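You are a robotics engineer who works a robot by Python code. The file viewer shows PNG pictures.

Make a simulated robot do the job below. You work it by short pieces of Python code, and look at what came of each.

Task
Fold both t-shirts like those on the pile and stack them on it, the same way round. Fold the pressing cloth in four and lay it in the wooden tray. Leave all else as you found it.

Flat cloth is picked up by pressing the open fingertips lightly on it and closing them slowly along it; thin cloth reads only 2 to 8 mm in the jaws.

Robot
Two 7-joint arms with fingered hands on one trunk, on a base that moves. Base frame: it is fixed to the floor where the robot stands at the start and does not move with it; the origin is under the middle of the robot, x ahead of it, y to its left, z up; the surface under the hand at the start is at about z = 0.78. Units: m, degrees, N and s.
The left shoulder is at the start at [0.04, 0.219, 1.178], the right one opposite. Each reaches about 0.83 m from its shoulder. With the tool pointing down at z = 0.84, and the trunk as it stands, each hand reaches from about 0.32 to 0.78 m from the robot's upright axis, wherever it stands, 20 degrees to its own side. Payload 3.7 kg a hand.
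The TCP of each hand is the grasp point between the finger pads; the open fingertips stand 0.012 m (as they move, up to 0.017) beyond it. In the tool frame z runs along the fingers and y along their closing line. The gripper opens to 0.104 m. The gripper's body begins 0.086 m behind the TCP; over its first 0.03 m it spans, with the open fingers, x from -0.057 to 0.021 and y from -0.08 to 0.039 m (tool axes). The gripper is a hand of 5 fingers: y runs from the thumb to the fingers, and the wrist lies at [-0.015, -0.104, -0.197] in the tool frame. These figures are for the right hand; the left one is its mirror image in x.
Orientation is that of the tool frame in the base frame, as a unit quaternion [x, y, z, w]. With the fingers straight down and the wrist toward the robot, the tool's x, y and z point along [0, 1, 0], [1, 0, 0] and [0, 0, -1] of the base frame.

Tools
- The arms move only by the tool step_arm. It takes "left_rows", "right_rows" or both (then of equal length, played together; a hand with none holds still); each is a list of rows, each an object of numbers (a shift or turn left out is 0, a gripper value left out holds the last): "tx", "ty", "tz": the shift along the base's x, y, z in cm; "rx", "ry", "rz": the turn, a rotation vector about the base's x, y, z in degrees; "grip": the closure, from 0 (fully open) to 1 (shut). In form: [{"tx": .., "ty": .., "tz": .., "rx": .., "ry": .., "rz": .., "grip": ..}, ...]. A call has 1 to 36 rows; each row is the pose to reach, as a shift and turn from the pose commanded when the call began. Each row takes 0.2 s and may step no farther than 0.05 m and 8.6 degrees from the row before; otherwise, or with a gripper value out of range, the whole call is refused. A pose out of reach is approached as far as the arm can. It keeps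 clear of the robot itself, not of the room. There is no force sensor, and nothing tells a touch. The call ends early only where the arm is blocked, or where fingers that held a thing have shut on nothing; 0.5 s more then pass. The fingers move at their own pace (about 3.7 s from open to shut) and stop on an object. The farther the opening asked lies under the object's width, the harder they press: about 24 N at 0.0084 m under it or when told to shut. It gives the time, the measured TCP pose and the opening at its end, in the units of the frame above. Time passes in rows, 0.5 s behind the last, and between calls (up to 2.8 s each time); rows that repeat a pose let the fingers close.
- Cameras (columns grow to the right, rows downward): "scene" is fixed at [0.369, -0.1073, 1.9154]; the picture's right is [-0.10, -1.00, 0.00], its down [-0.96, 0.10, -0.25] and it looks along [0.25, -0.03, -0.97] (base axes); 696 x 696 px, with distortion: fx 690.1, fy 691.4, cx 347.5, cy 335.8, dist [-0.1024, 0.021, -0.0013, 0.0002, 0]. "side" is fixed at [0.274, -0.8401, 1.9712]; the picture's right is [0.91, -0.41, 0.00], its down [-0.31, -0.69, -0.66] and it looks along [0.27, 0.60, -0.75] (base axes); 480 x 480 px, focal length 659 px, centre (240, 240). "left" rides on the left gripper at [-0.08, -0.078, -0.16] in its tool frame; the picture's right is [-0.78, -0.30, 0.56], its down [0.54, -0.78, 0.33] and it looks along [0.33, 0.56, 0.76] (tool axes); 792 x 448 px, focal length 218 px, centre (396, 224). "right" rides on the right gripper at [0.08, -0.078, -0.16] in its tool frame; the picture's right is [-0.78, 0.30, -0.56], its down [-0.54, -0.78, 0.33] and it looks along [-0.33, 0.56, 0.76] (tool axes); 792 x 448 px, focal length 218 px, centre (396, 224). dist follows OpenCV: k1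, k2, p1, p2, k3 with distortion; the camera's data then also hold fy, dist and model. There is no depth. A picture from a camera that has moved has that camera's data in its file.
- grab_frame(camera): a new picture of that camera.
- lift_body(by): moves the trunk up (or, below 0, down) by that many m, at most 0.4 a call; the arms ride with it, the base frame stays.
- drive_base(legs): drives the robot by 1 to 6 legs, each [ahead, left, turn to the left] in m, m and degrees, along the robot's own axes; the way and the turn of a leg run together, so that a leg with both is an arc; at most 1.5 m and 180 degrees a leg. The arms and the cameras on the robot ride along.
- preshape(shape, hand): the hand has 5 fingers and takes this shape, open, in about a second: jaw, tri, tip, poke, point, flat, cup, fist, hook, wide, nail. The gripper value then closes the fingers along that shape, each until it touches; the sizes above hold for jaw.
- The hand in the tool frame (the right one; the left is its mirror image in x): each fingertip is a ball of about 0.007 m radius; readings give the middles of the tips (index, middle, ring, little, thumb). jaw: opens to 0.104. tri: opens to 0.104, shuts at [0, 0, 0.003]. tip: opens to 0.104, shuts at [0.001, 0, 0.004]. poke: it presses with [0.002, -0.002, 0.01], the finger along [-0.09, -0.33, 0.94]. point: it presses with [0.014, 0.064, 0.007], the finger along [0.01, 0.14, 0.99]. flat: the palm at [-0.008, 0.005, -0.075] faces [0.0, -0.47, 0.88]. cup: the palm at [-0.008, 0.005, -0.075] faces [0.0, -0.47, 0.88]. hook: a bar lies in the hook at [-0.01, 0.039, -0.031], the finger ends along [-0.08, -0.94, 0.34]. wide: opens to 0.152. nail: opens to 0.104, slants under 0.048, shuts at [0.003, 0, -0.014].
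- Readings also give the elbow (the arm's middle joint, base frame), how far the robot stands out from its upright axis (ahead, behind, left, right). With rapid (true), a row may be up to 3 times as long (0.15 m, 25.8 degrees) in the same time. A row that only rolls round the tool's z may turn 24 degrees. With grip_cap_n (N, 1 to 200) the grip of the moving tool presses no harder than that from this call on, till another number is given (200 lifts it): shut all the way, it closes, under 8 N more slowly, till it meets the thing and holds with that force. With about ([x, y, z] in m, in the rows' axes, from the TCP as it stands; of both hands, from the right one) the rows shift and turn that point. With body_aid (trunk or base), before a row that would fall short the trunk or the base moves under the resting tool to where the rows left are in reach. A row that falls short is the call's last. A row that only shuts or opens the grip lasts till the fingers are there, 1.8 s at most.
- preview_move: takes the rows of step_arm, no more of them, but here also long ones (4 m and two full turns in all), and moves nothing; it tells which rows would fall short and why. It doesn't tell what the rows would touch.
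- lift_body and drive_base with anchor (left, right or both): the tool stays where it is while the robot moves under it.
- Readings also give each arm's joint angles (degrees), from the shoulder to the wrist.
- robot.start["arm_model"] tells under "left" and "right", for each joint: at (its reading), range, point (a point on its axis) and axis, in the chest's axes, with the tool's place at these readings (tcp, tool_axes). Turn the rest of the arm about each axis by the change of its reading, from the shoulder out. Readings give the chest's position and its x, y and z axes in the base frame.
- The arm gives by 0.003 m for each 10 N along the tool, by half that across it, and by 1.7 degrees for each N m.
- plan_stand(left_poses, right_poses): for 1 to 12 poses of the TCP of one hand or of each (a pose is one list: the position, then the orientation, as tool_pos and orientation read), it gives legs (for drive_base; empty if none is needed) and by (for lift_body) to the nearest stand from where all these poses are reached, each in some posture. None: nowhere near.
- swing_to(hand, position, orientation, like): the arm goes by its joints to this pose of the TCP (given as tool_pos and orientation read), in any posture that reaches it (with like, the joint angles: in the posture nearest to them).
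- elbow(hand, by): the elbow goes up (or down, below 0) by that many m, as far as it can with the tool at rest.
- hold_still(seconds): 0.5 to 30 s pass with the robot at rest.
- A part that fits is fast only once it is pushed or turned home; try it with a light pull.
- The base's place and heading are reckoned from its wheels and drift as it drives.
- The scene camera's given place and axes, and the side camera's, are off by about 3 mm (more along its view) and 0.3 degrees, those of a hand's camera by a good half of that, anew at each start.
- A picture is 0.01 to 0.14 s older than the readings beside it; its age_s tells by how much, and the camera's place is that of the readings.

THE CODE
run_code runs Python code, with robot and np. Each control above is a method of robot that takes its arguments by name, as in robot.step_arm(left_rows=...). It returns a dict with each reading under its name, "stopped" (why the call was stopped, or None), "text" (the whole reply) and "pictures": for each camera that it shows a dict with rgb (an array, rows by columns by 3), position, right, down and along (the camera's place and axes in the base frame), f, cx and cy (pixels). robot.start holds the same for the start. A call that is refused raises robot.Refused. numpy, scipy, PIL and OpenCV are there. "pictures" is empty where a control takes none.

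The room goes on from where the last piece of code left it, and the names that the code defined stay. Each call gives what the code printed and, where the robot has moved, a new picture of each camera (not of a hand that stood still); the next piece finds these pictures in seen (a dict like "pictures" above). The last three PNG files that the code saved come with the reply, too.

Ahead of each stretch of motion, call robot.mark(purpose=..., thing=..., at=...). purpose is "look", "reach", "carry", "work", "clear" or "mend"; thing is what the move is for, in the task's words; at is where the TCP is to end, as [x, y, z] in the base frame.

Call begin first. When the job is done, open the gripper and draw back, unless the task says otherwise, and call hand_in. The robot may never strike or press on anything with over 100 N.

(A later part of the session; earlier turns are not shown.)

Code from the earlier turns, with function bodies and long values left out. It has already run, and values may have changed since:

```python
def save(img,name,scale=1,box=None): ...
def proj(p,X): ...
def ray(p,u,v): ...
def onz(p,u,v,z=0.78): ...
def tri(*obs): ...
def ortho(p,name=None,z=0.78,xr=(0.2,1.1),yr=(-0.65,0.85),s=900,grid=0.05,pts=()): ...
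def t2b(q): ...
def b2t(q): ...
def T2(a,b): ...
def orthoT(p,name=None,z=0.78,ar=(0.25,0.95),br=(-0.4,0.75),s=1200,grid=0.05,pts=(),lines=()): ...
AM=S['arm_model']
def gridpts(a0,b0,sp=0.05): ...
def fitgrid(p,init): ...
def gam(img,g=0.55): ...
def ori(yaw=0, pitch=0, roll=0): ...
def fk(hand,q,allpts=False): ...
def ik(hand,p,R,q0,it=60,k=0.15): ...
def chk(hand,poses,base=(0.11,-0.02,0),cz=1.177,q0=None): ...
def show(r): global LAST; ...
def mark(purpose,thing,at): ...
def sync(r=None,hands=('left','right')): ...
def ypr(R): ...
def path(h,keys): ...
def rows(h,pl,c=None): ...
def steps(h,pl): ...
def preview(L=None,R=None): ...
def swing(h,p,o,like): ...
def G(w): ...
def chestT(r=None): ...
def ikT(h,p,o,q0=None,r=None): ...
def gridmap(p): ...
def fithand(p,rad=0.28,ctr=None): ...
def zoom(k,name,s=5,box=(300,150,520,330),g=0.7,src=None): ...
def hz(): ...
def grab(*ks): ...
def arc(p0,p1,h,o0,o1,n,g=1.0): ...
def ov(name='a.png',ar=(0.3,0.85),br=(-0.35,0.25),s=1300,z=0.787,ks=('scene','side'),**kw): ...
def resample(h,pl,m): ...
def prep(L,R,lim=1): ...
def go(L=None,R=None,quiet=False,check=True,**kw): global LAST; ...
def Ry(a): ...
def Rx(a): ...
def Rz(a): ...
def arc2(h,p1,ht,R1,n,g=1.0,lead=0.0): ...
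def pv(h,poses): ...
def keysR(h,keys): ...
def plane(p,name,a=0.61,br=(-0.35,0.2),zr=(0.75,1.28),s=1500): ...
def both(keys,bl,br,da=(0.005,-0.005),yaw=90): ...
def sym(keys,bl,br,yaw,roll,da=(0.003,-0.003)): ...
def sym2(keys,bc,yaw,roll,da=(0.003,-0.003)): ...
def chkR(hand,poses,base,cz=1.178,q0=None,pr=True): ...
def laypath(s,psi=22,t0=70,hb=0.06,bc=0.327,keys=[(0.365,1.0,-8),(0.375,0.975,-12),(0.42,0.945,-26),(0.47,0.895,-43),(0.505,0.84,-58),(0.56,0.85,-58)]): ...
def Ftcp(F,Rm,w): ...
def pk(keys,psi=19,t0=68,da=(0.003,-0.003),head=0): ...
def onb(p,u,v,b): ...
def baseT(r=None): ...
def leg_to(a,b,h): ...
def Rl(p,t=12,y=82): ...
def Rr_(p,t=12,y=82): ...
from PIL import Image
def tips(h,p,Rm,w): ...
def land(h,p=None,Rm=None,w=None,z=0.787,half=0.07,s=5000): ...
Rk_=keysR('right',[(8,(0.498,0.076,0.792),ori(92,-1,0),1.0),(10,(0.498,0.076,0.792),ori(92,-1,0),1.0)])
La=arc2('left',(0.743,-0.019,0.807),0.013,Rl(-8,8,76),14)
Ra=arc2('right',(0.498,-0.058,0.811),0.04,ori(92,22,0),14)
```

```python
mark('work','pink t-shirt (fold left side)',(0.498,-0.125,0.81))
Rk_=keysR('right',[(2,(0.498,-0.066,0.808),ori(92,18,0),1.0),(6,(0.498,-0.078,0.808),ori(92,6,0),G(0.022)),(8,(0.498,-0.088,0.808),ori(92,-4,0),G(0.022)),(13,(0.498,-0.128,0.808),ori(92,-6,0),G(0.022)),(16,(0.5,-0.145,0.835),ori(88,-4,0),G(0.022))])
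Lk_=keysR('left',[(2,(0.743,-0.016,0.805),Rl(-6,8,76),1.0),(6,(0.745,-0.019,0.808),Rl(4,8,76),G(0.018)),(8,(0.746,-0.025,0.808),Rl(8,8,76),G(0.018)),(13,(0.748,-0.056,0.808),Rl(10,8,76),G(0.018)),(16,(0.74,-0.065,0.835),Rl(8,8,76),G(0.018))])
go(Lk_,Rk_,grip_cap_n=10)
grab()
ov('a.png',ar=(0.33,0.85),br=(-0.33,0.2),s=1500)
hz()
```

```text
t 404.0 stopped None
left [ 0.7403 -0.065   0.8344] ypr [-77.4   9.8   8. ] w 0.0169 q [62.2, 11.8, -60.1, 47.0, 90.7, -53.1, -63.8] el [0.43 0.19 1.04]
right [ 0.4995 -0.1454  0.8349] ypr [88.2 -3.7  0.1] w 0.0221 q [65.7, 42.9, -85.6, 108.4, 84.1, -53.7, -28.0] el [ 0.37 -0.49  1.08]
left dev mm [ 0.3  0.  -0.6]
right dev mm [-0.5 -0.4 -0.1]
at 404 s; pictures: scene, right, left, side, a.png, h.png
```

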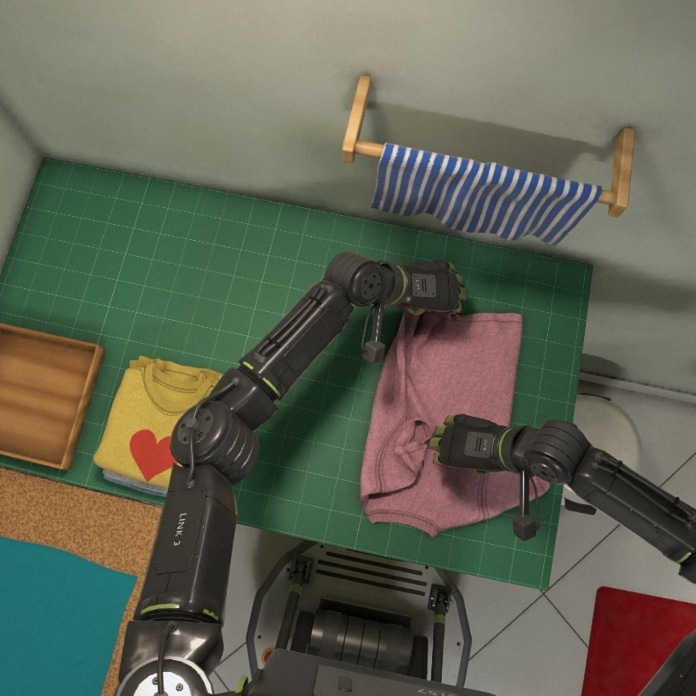

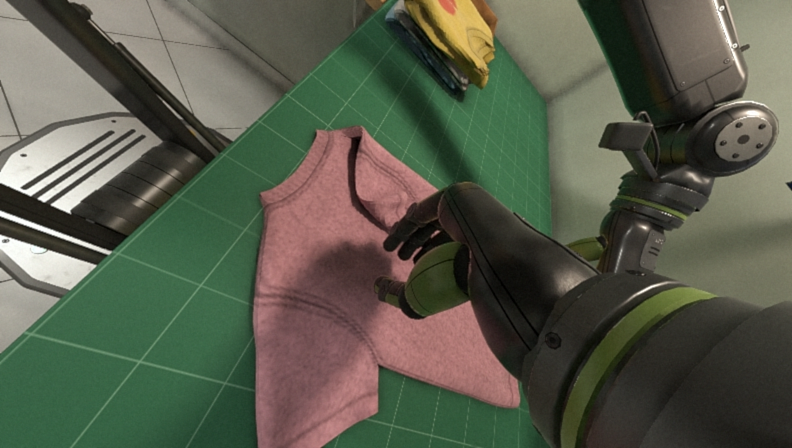

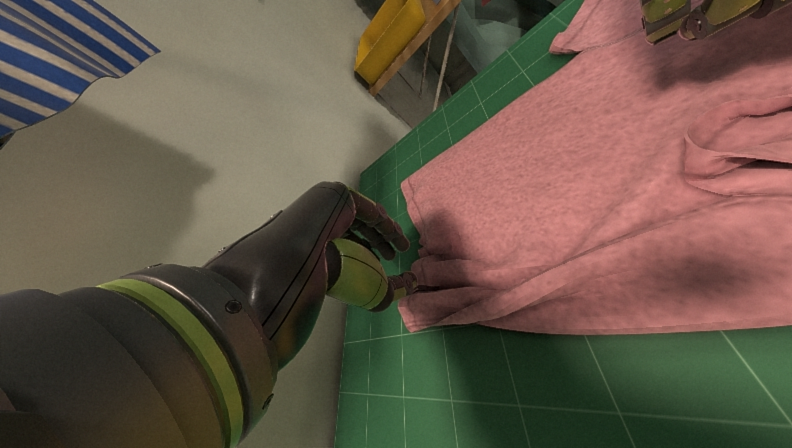

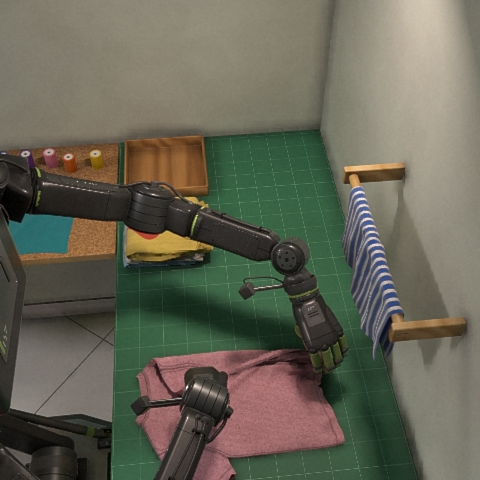

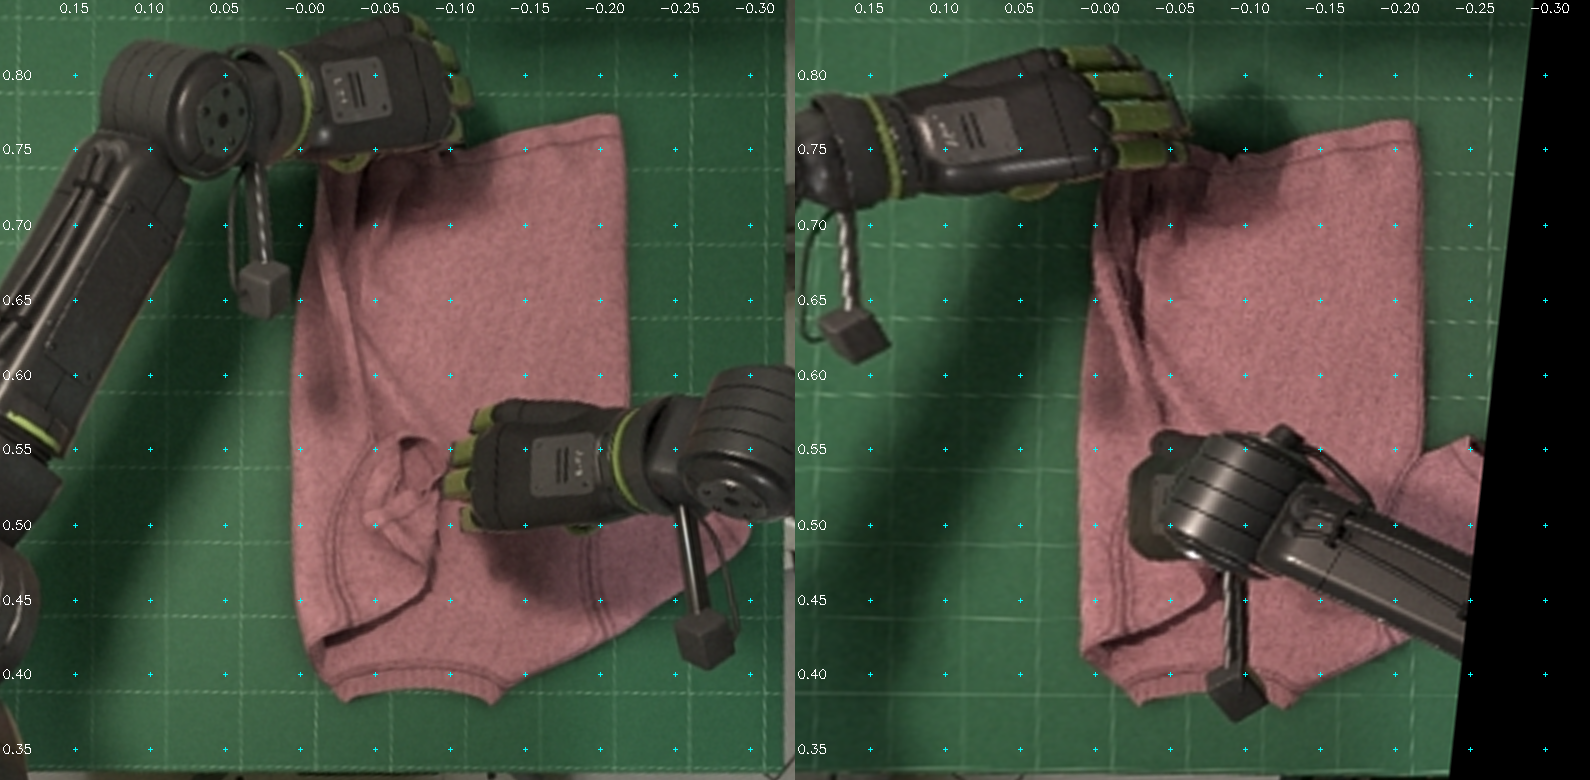

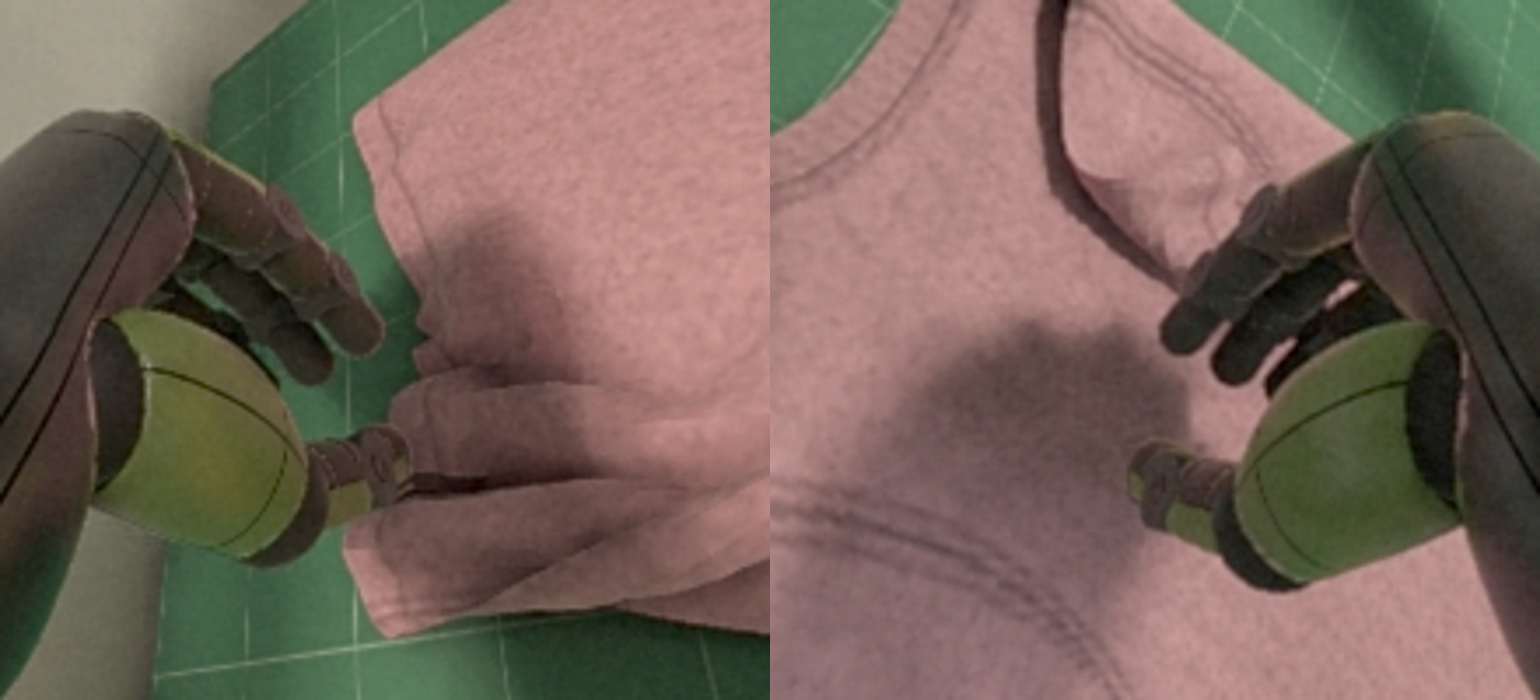

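```python
pic=dict(seen['left']); pic['rgb']=gam(pic['rgb'],.65)
orthoT(pic,'t.png',z=0.789,ar=(0.5,0.8),br=(-0.14,0.06),s=3500,grid=0.02)
zoom('left','l.png',4,(370,100,792,360))
ov('a.png',ar=(0.38,0.8),br=(-0.15,0.05),s=2800,grid=0.02)
```

```text
at 404 s; pictures: t.png, l.png, a.png
```

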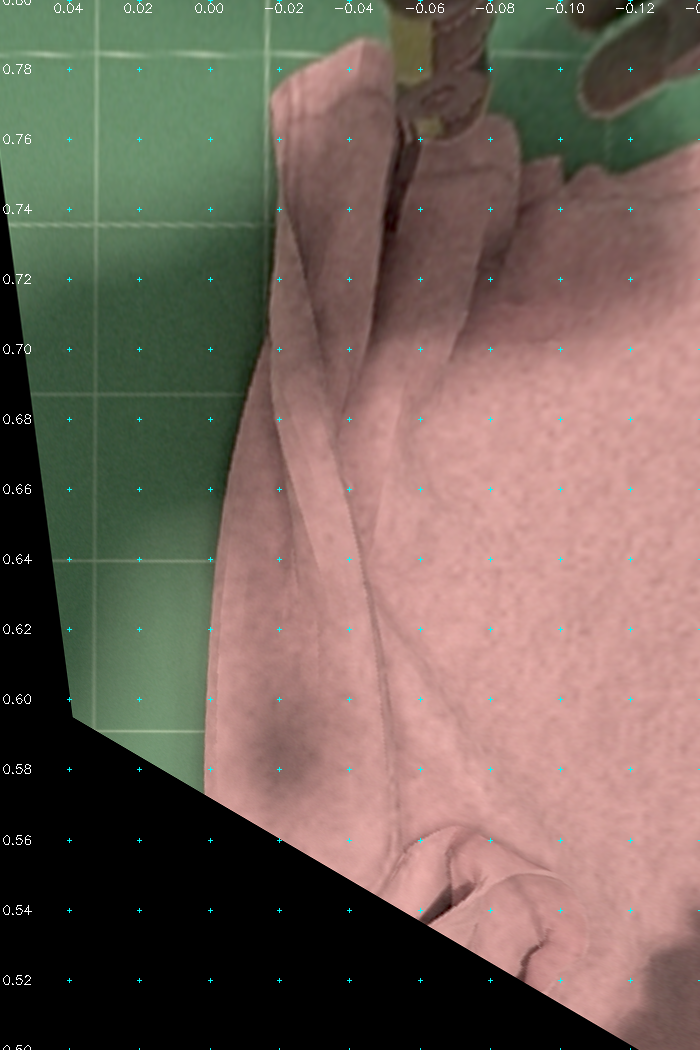

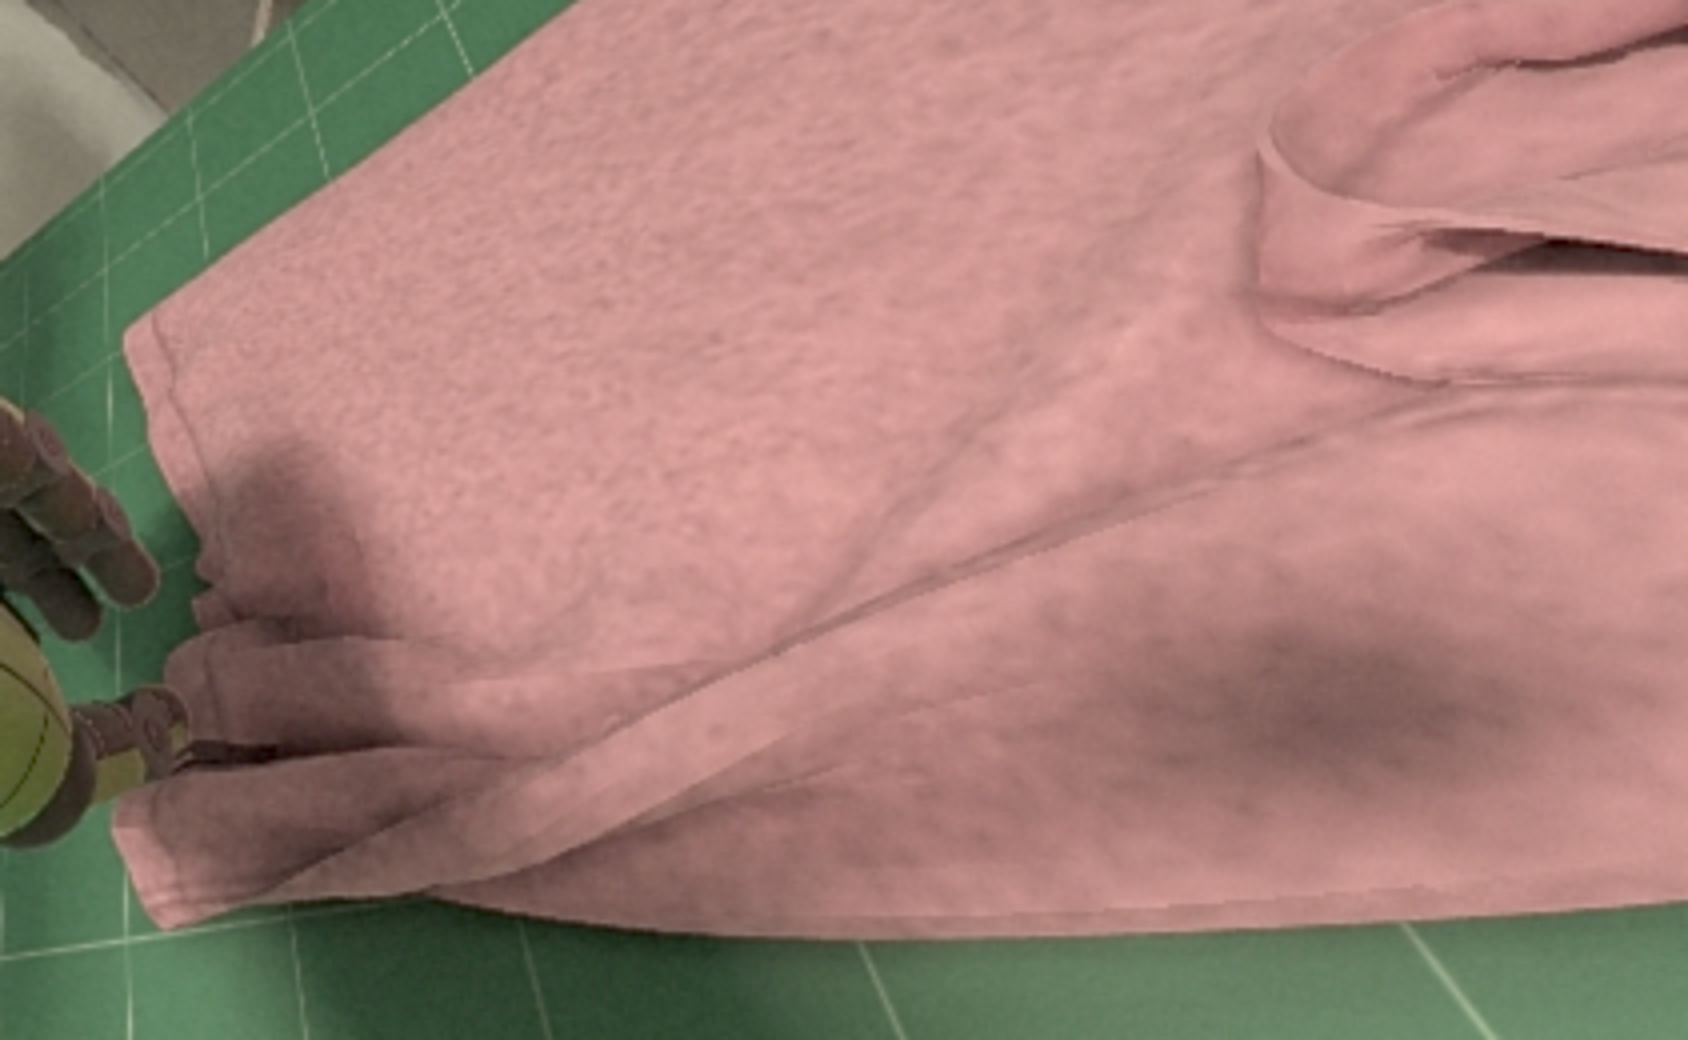

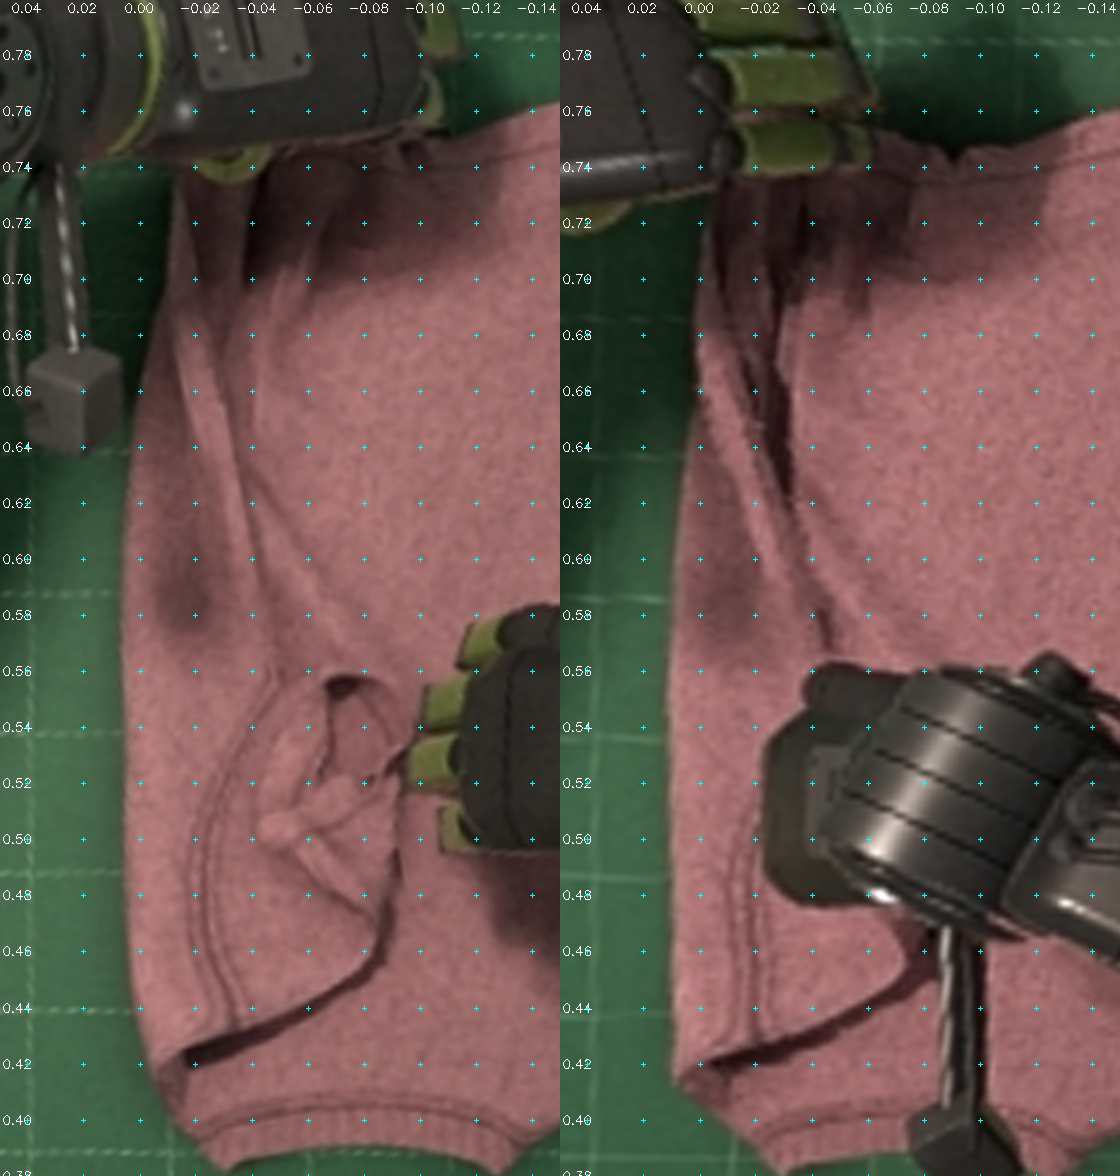

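```python
mark('mend','pink t-shirt (left hem corner and cuff)',(0.736,0.045,0.7985))
Lk_=keysR('left',[(8,(0.738,-0.024,0.826),ori(-5,-9,-2),G(0.03)),(10,(0.738,-0.023,0.815),ori(4,-10,-2),G(0.03)),(13,(0.738,-0.023,0.7985),ori(5,-10,-2),G(0.03)),(14,(0.738,-0.023,0.7985),ori(5,-10,-2),G(0.03)),(23,(0.736,0.044,0.7985),ori(5,-10,-2),G(0.03))])
Rk_=keysR('right',[(7,(0.495,-0.056,0.832),ori(92,-17,0),G(0.04)),(10,(0.495,-0.054,0.8108),ori(92,-18,0),G(0.04)),(20,(0.495,-0.158,0.8108),ori(92,-18,0),G(0.04)),(23,(0.495,-0.18,0.835),ori(90,-14,0),G(0.04))])
go(Lk_,Rk_,grip_cap_n=10)
grab()
ov('a.png',ar=(0.33,0.85),br=(-0.33,0.2),s=1500)
zoom('left','l.png',4,(300,150,700,448))
```

```text
t 411.4 stopped None
left [0.7365 0.0416 0.8014] ypr [ 4.6 -9.7 -2.4] w 0.0301 q [64.4, 19.2, -73.8, 61.2, 46.1, -64.1, 50.8] el [0.43 0.23 1.05]
right [ 0.4952 -0.1806  0.8348] ypr [ 90.3 -14.    0.1] w 0.0402 q [69.7, 42.8, -88.5, 109.5, 81.6, -62.4, -25.8] el [ 0.38 -0.49  1.09]
left dev mm [ 0.5 -2.4  2.9]
right dev mm [ 0.2 -0.6 -0.2]
at 411 s; pictures: scene, right, left, side, a.png, l.png
```

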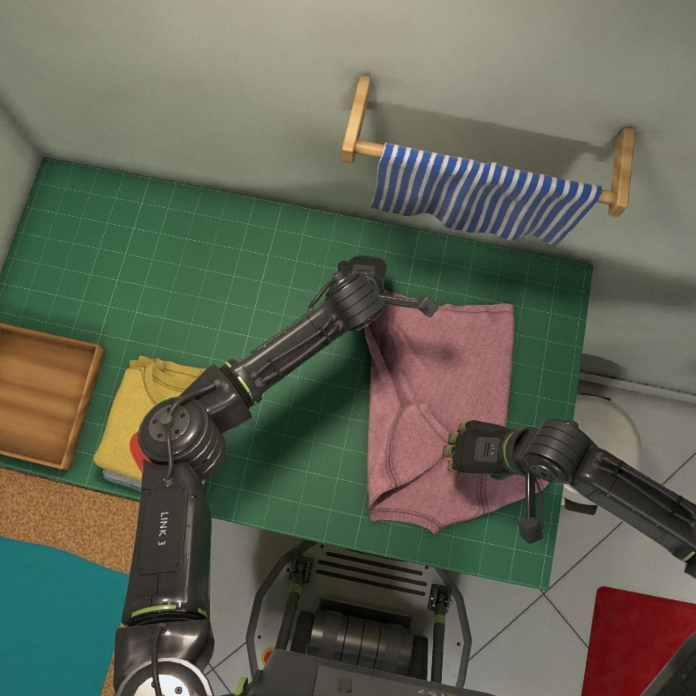

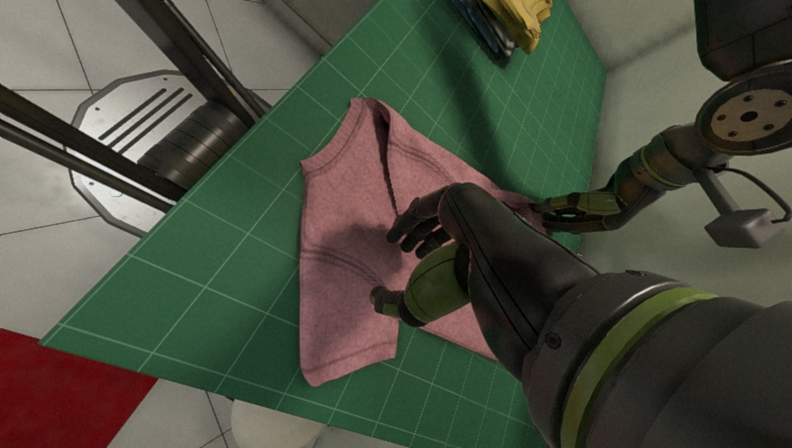

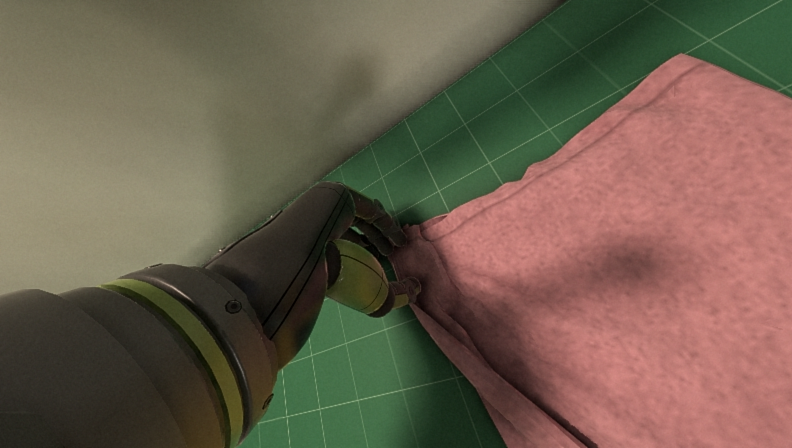

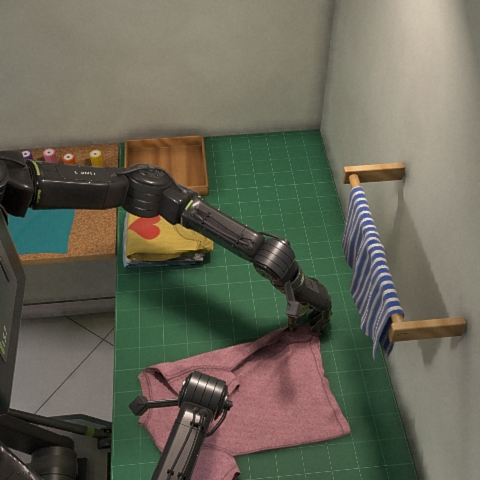

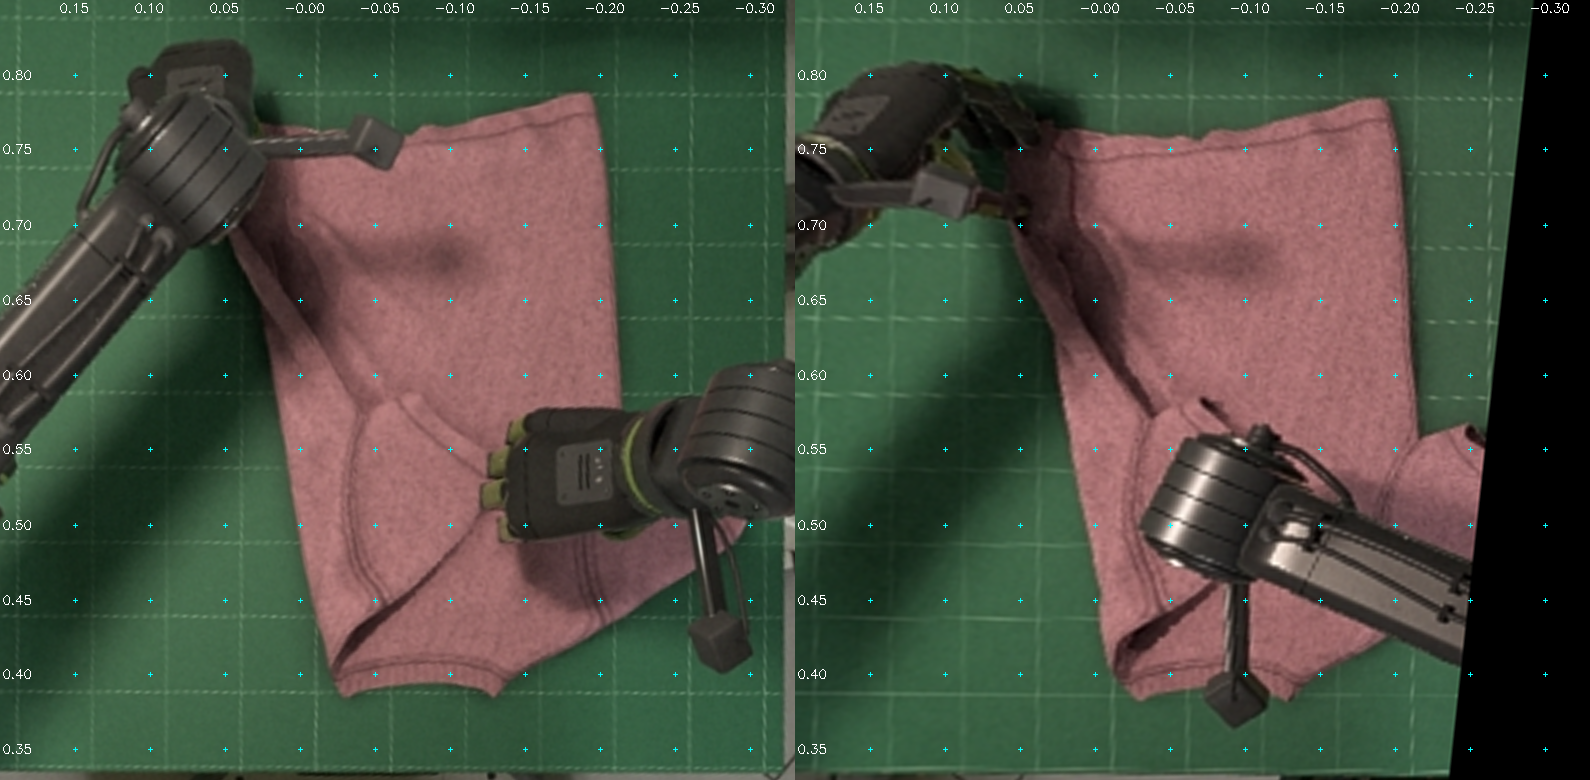

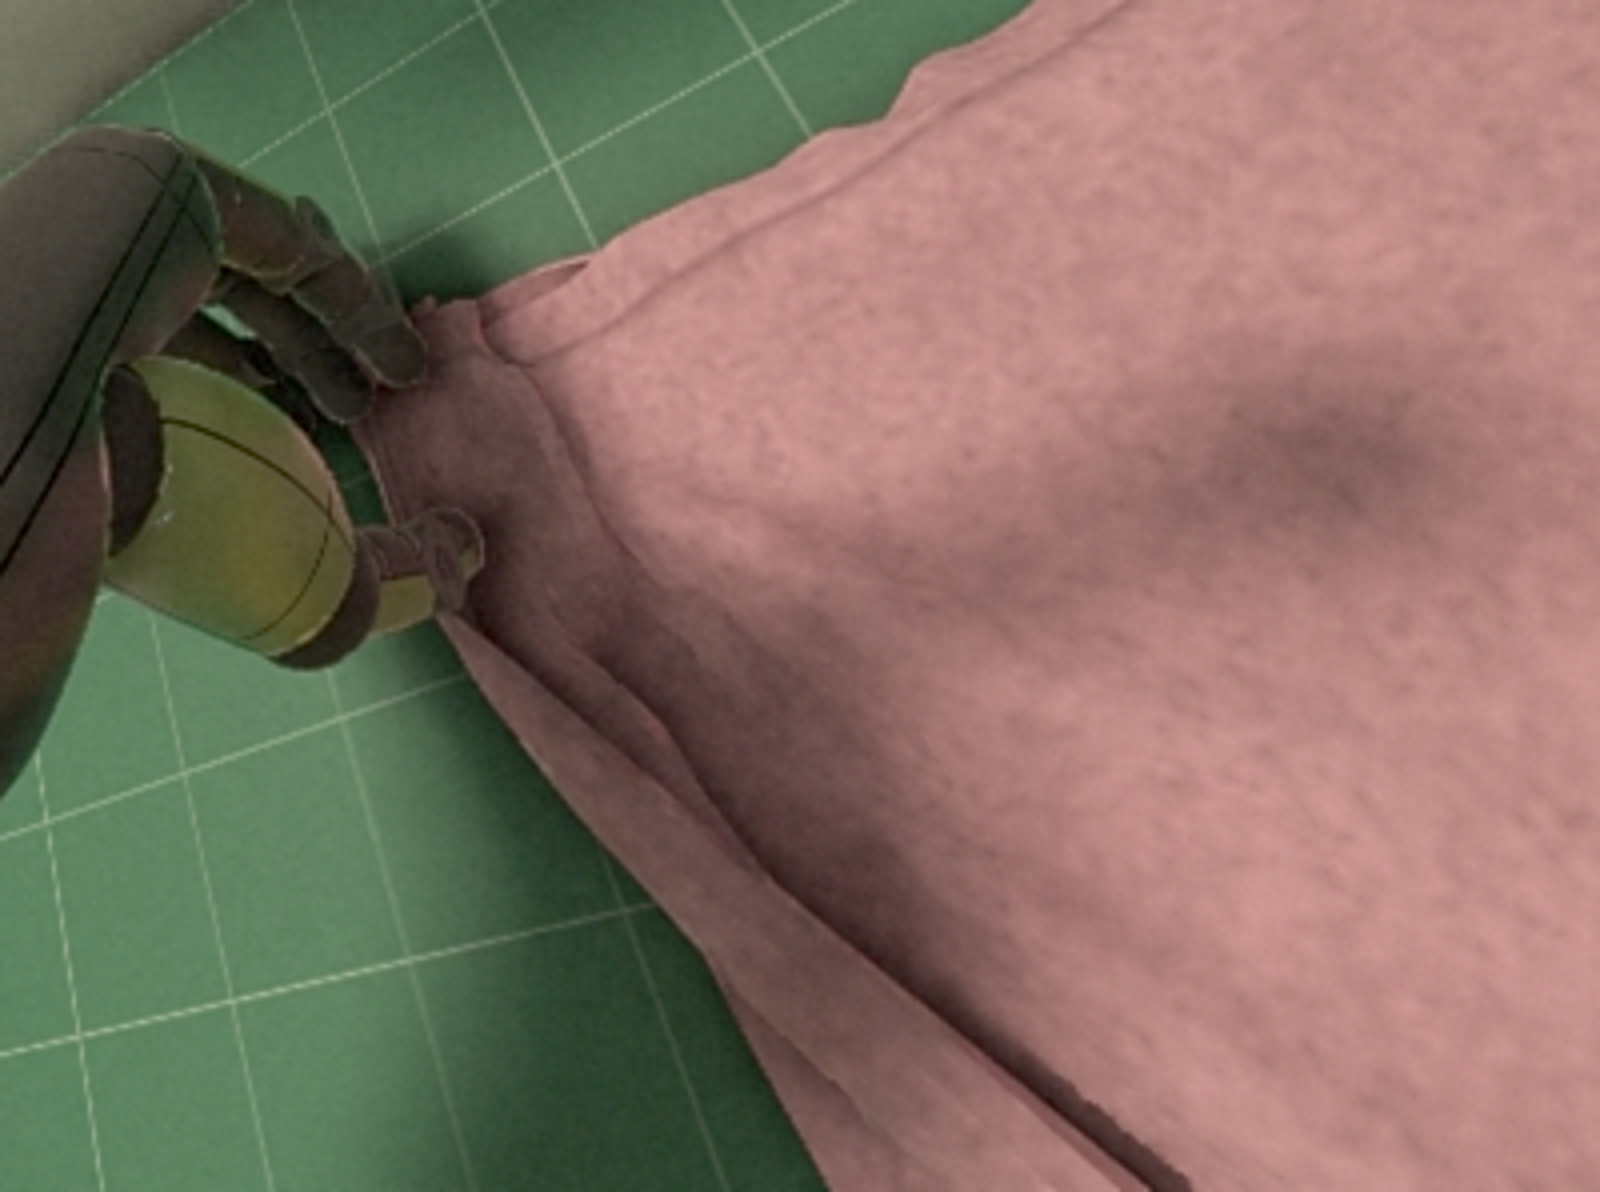

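```python
zoom('right','r.png',6,(280,70,520,270))
ov('a.png',ar=(0.36,0.62),br=(-0.17,0.05),s=3500,grid=0.02)
zoom('side','d.png',8,(120,330,260,460))
```

```text
at 411 s; pictures: r.png, a.png, d.png
```

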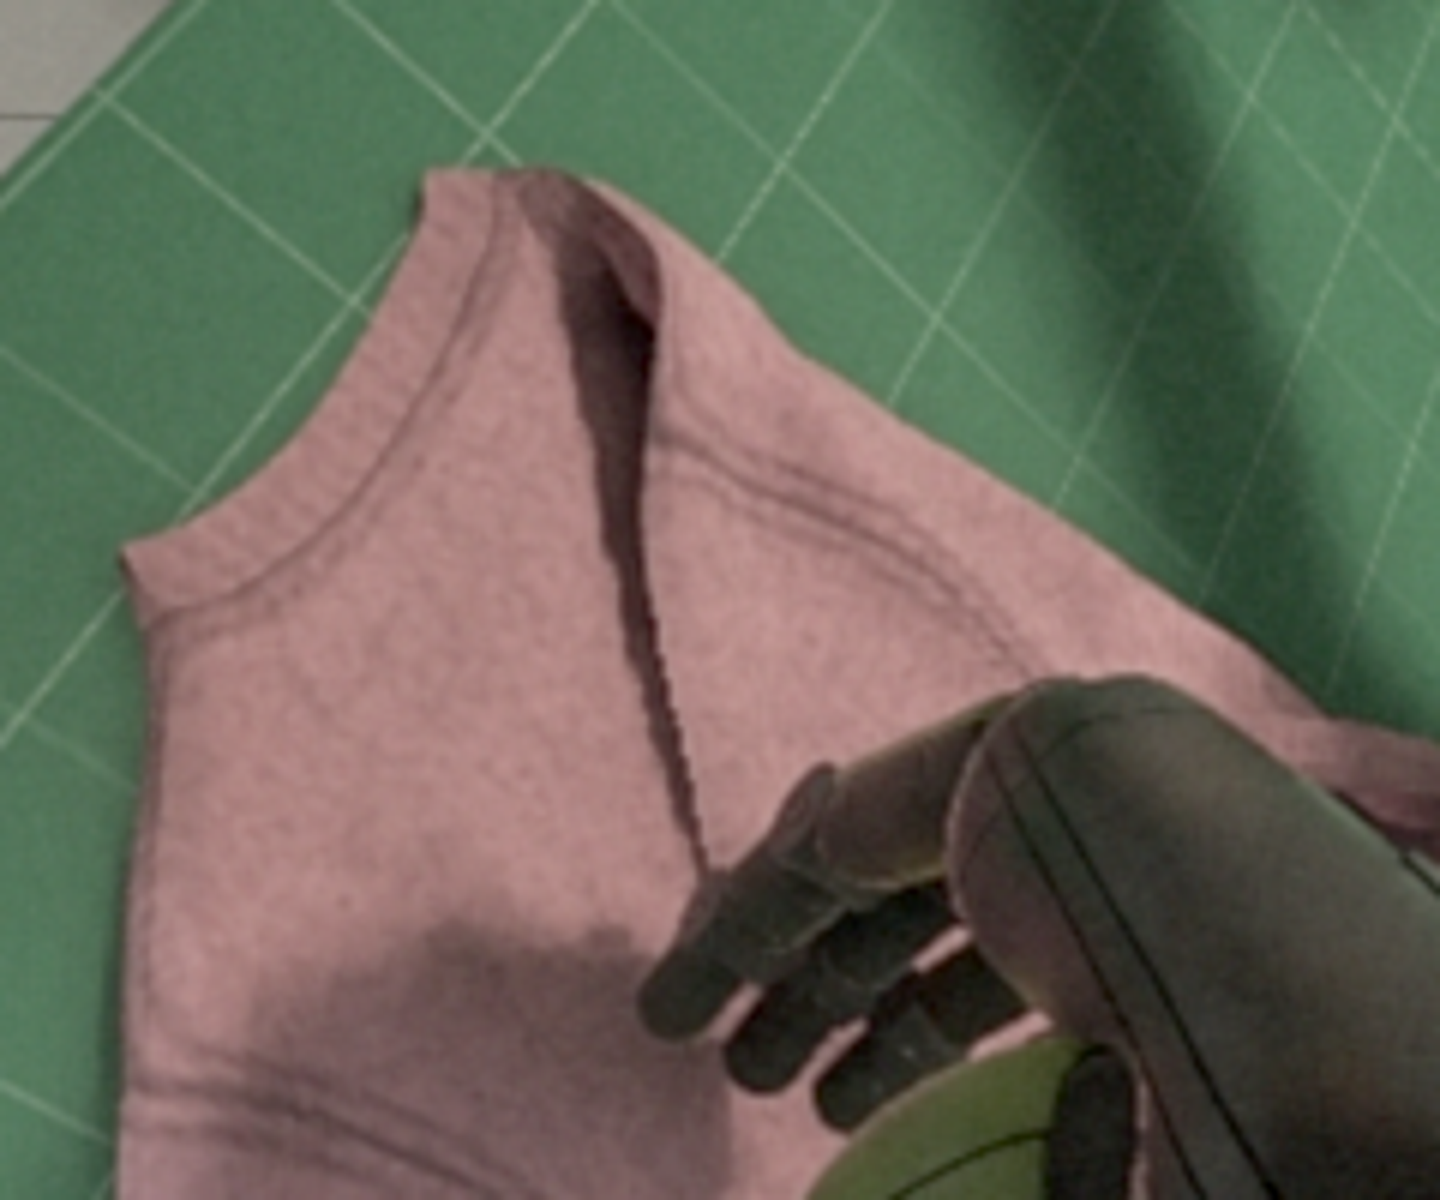

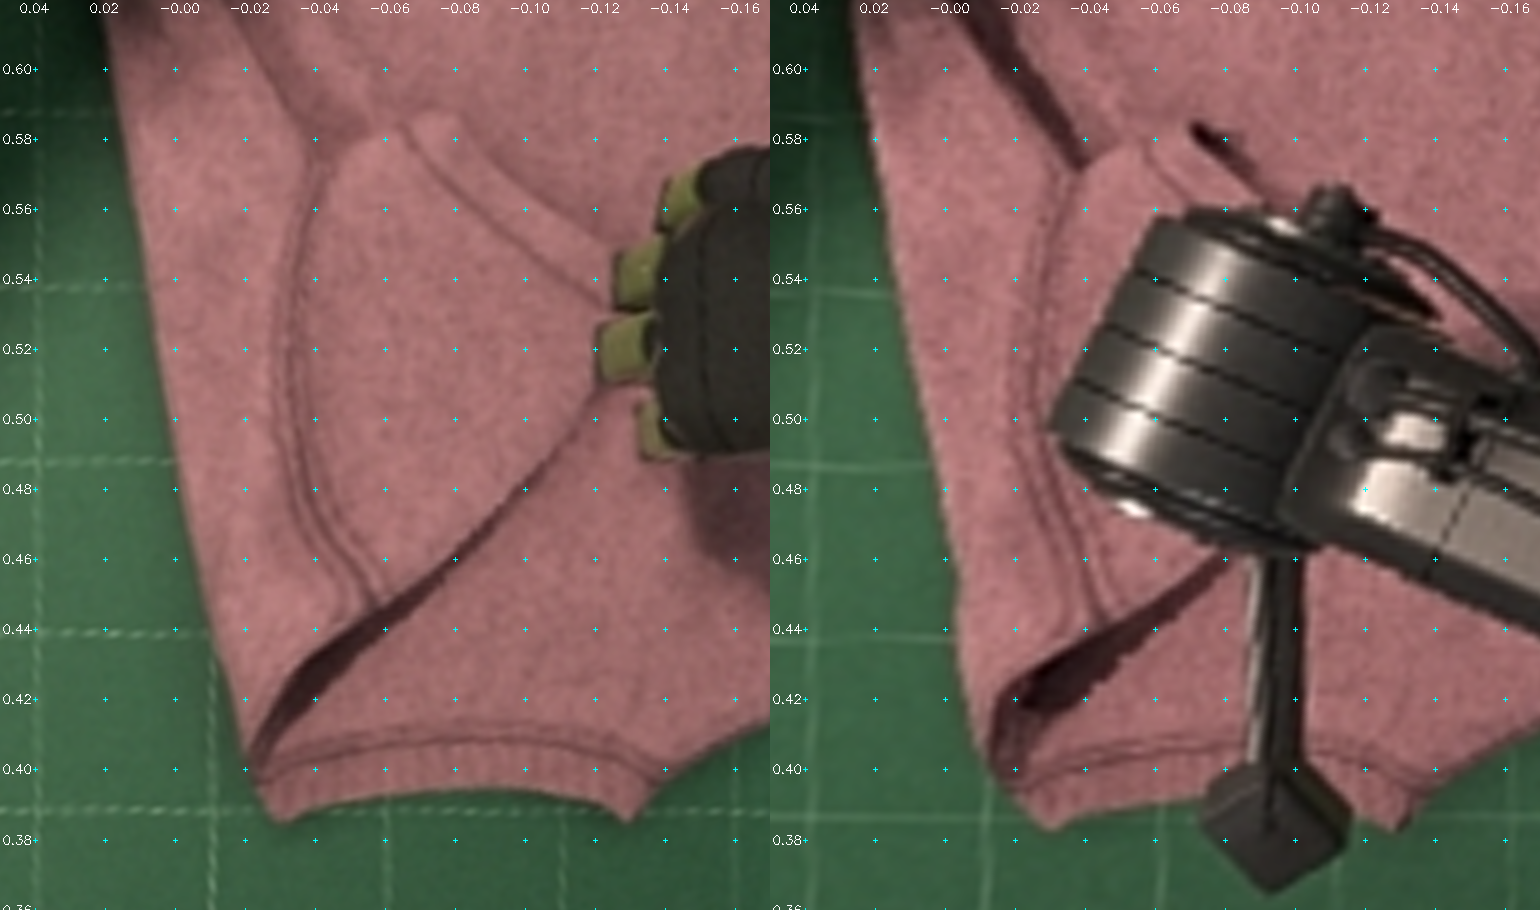

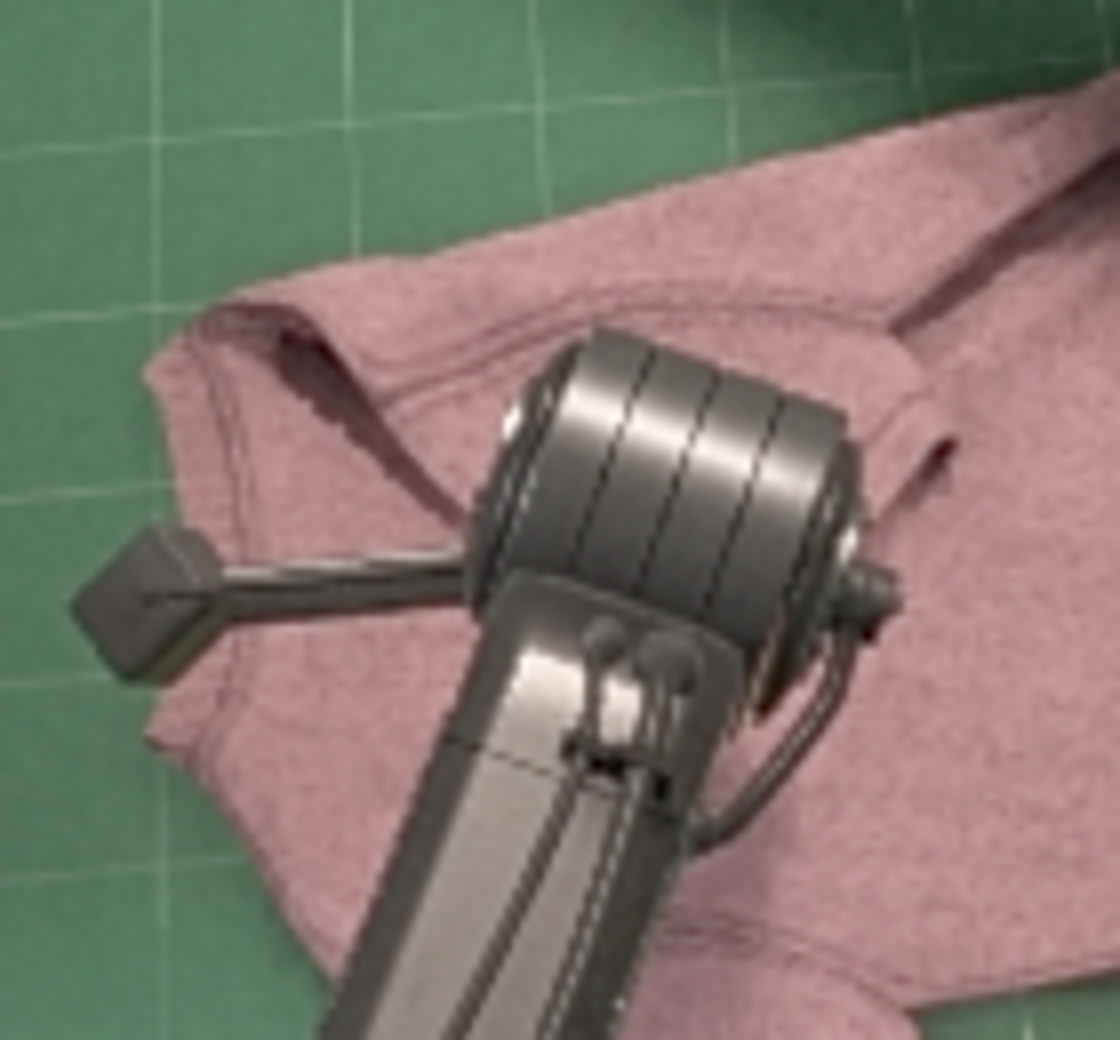

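```python
Image.fromarray(land('left',p=(0.738,0.043,0.7935),Rm=ori(5,0,-2),w=0.03,z=0.788)).save('t.png')
for roll in (10,25,35):
    chkR('left',[((0.742,0.0,0.83),ori(0,0,roll/2)),((0.742,-0.03,0.805),ori(0,0,roll))],baseT())
def Ttcp(T,Rm,w): return np.array(T)-Rm@np.array([0,-w/2-0.008,0.003])
for y in (45,60):
    Rm=ori(y,40,0)
    chkR('right',[(Ttcp((0.42,-0.047,0.795),Rm,0.04),Rm),(Ttcp((0.445,0.0,0.795),Rm,0.04),Rm)],baseT())
print([ (j['range']) for j in AM['left']['joints']] if 'joints' in AM['left'] else AM['left']['range'])
```

```text
left [[0.76, 0.039, 0.79], [0.759, 0.056, 0.789], [0.758, 0.072, 0.793], [0.715, 0.041, 0.791]]
left [0.742 0.    0.83 ] [ 65.  15. -76.  66.  32. -67.  55.] err 0.000 0 elbow [0.43 0.21 1.05]
left [ 0.742 -0.03   0.805] [ 63.   6. -76.  57.  26. -68.  55.] err 0.000 0 elbow [0.43 0.16 1.04]
left [0.742 0.    0.83 ] [ 67.  11. -79.  63.  29. -72.  54.] err 0.000 0 elbow [0.44 0.19 1.06]
left [ 0.742 -0.03   0.805] [ 65.  -4. -80.  45.  20. -75.  50.] err 0.000 0 elbow [0.44 0.1  1.05]
left [0.742 0.    0.83 ] [ 67.   8. -80.  60.  27. -75.  53.] err 0.000 0 elbow [0.44 0.17 1.06]
left [ 0.742 -0.03   0.805] [ 65. -13. -81.  32.  14. -76.  46.] err 0.000 0 elbow [0.43 0.06 1.05]
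right [ 0.434 -0.033  0.815] [ -4.  30. -53. 122. -24. -22.  40.] err 0.000 0 elbow [ 0.14 -0.44  0.9 ]
right [0.459 0.014 0.815] [  4.  22. -58. 115. -23. -26.  39.] err 0.000 0 elbow [ 0.18 -0.4   0.88]
right [ 0.43  -0.03   0.815] [  9.  38. -59. 118.  13. -12.  14.] err 0.000 0 elbow [ 0.2  -0.47  0.92]
right [0.455 0.017 0.815] [ 14.  28. -61. 112.  13. -16.  13.] err 0.000 0 elbow [ 0.23 -0.43  0.9 ]
[[-66.0, 170.0], [-23.0, 147.0], [-147.0, 147.0], [2.0, 144.0], [-164.0, 164.0], [-115.0, 115.0], [-172.0, 172.0]]
at 411 s; pictures: t.png
```

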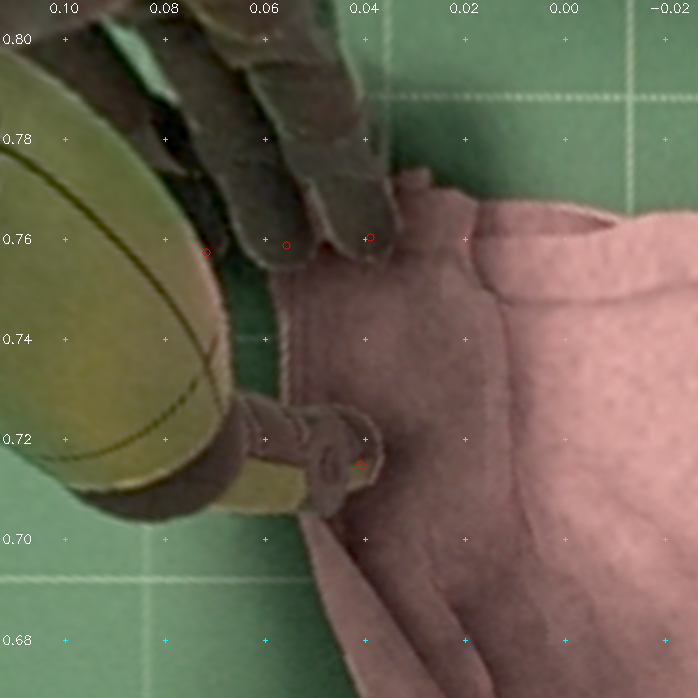

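```python
mark('reach','pink t-shirt (left hem corner)',(0.727,0.051,0.7935))
Lk_=keysR('left',[(2,(0.738,0.046,0.806),ori(4,-6,-2),G(0.03)),(4,(0.739,0.051,0.803),ori(3,0,0),G(0.03)),(6,(0.739,0.051,0.7935),ori(3,0,1),G(0.03)),(7,(0.739,0.051,0.7932),ori(3,0,1),G(0.03)),(15,(0.728,0.051,0.7935),ori(3,0,1),1.0),(17,(0.728,0.051,0.7935),ori(3,0,1),1.0)])
go(Lk_,None,grip_cap_n=10)
grab('left')
zoom('left','l.png',5,(300,170,600,400))
```

```text
t 415.8 stopped None
left [0.7287 0.0502 0.7964] ypr [3.  0.2 0.8] w 0.0087 q [60.9, 24.4, -76.2, 73.4, 32.0, -62.2, 60.2] el [0.41 0.26 1.04]
right [ 0.495  -0.1802  0.8346] ypr [ 90.3 -14.1   0.1] w 0.0402 q [69.7, 42.8, -88.6, 109.4, 81.6, -62.5, -25.8] el [ 0.38 -0.49  1.09]
left dev mm [ 0.7 -0.8  2.9]
at 416 s; pictures: scene, left, side, l.png
```

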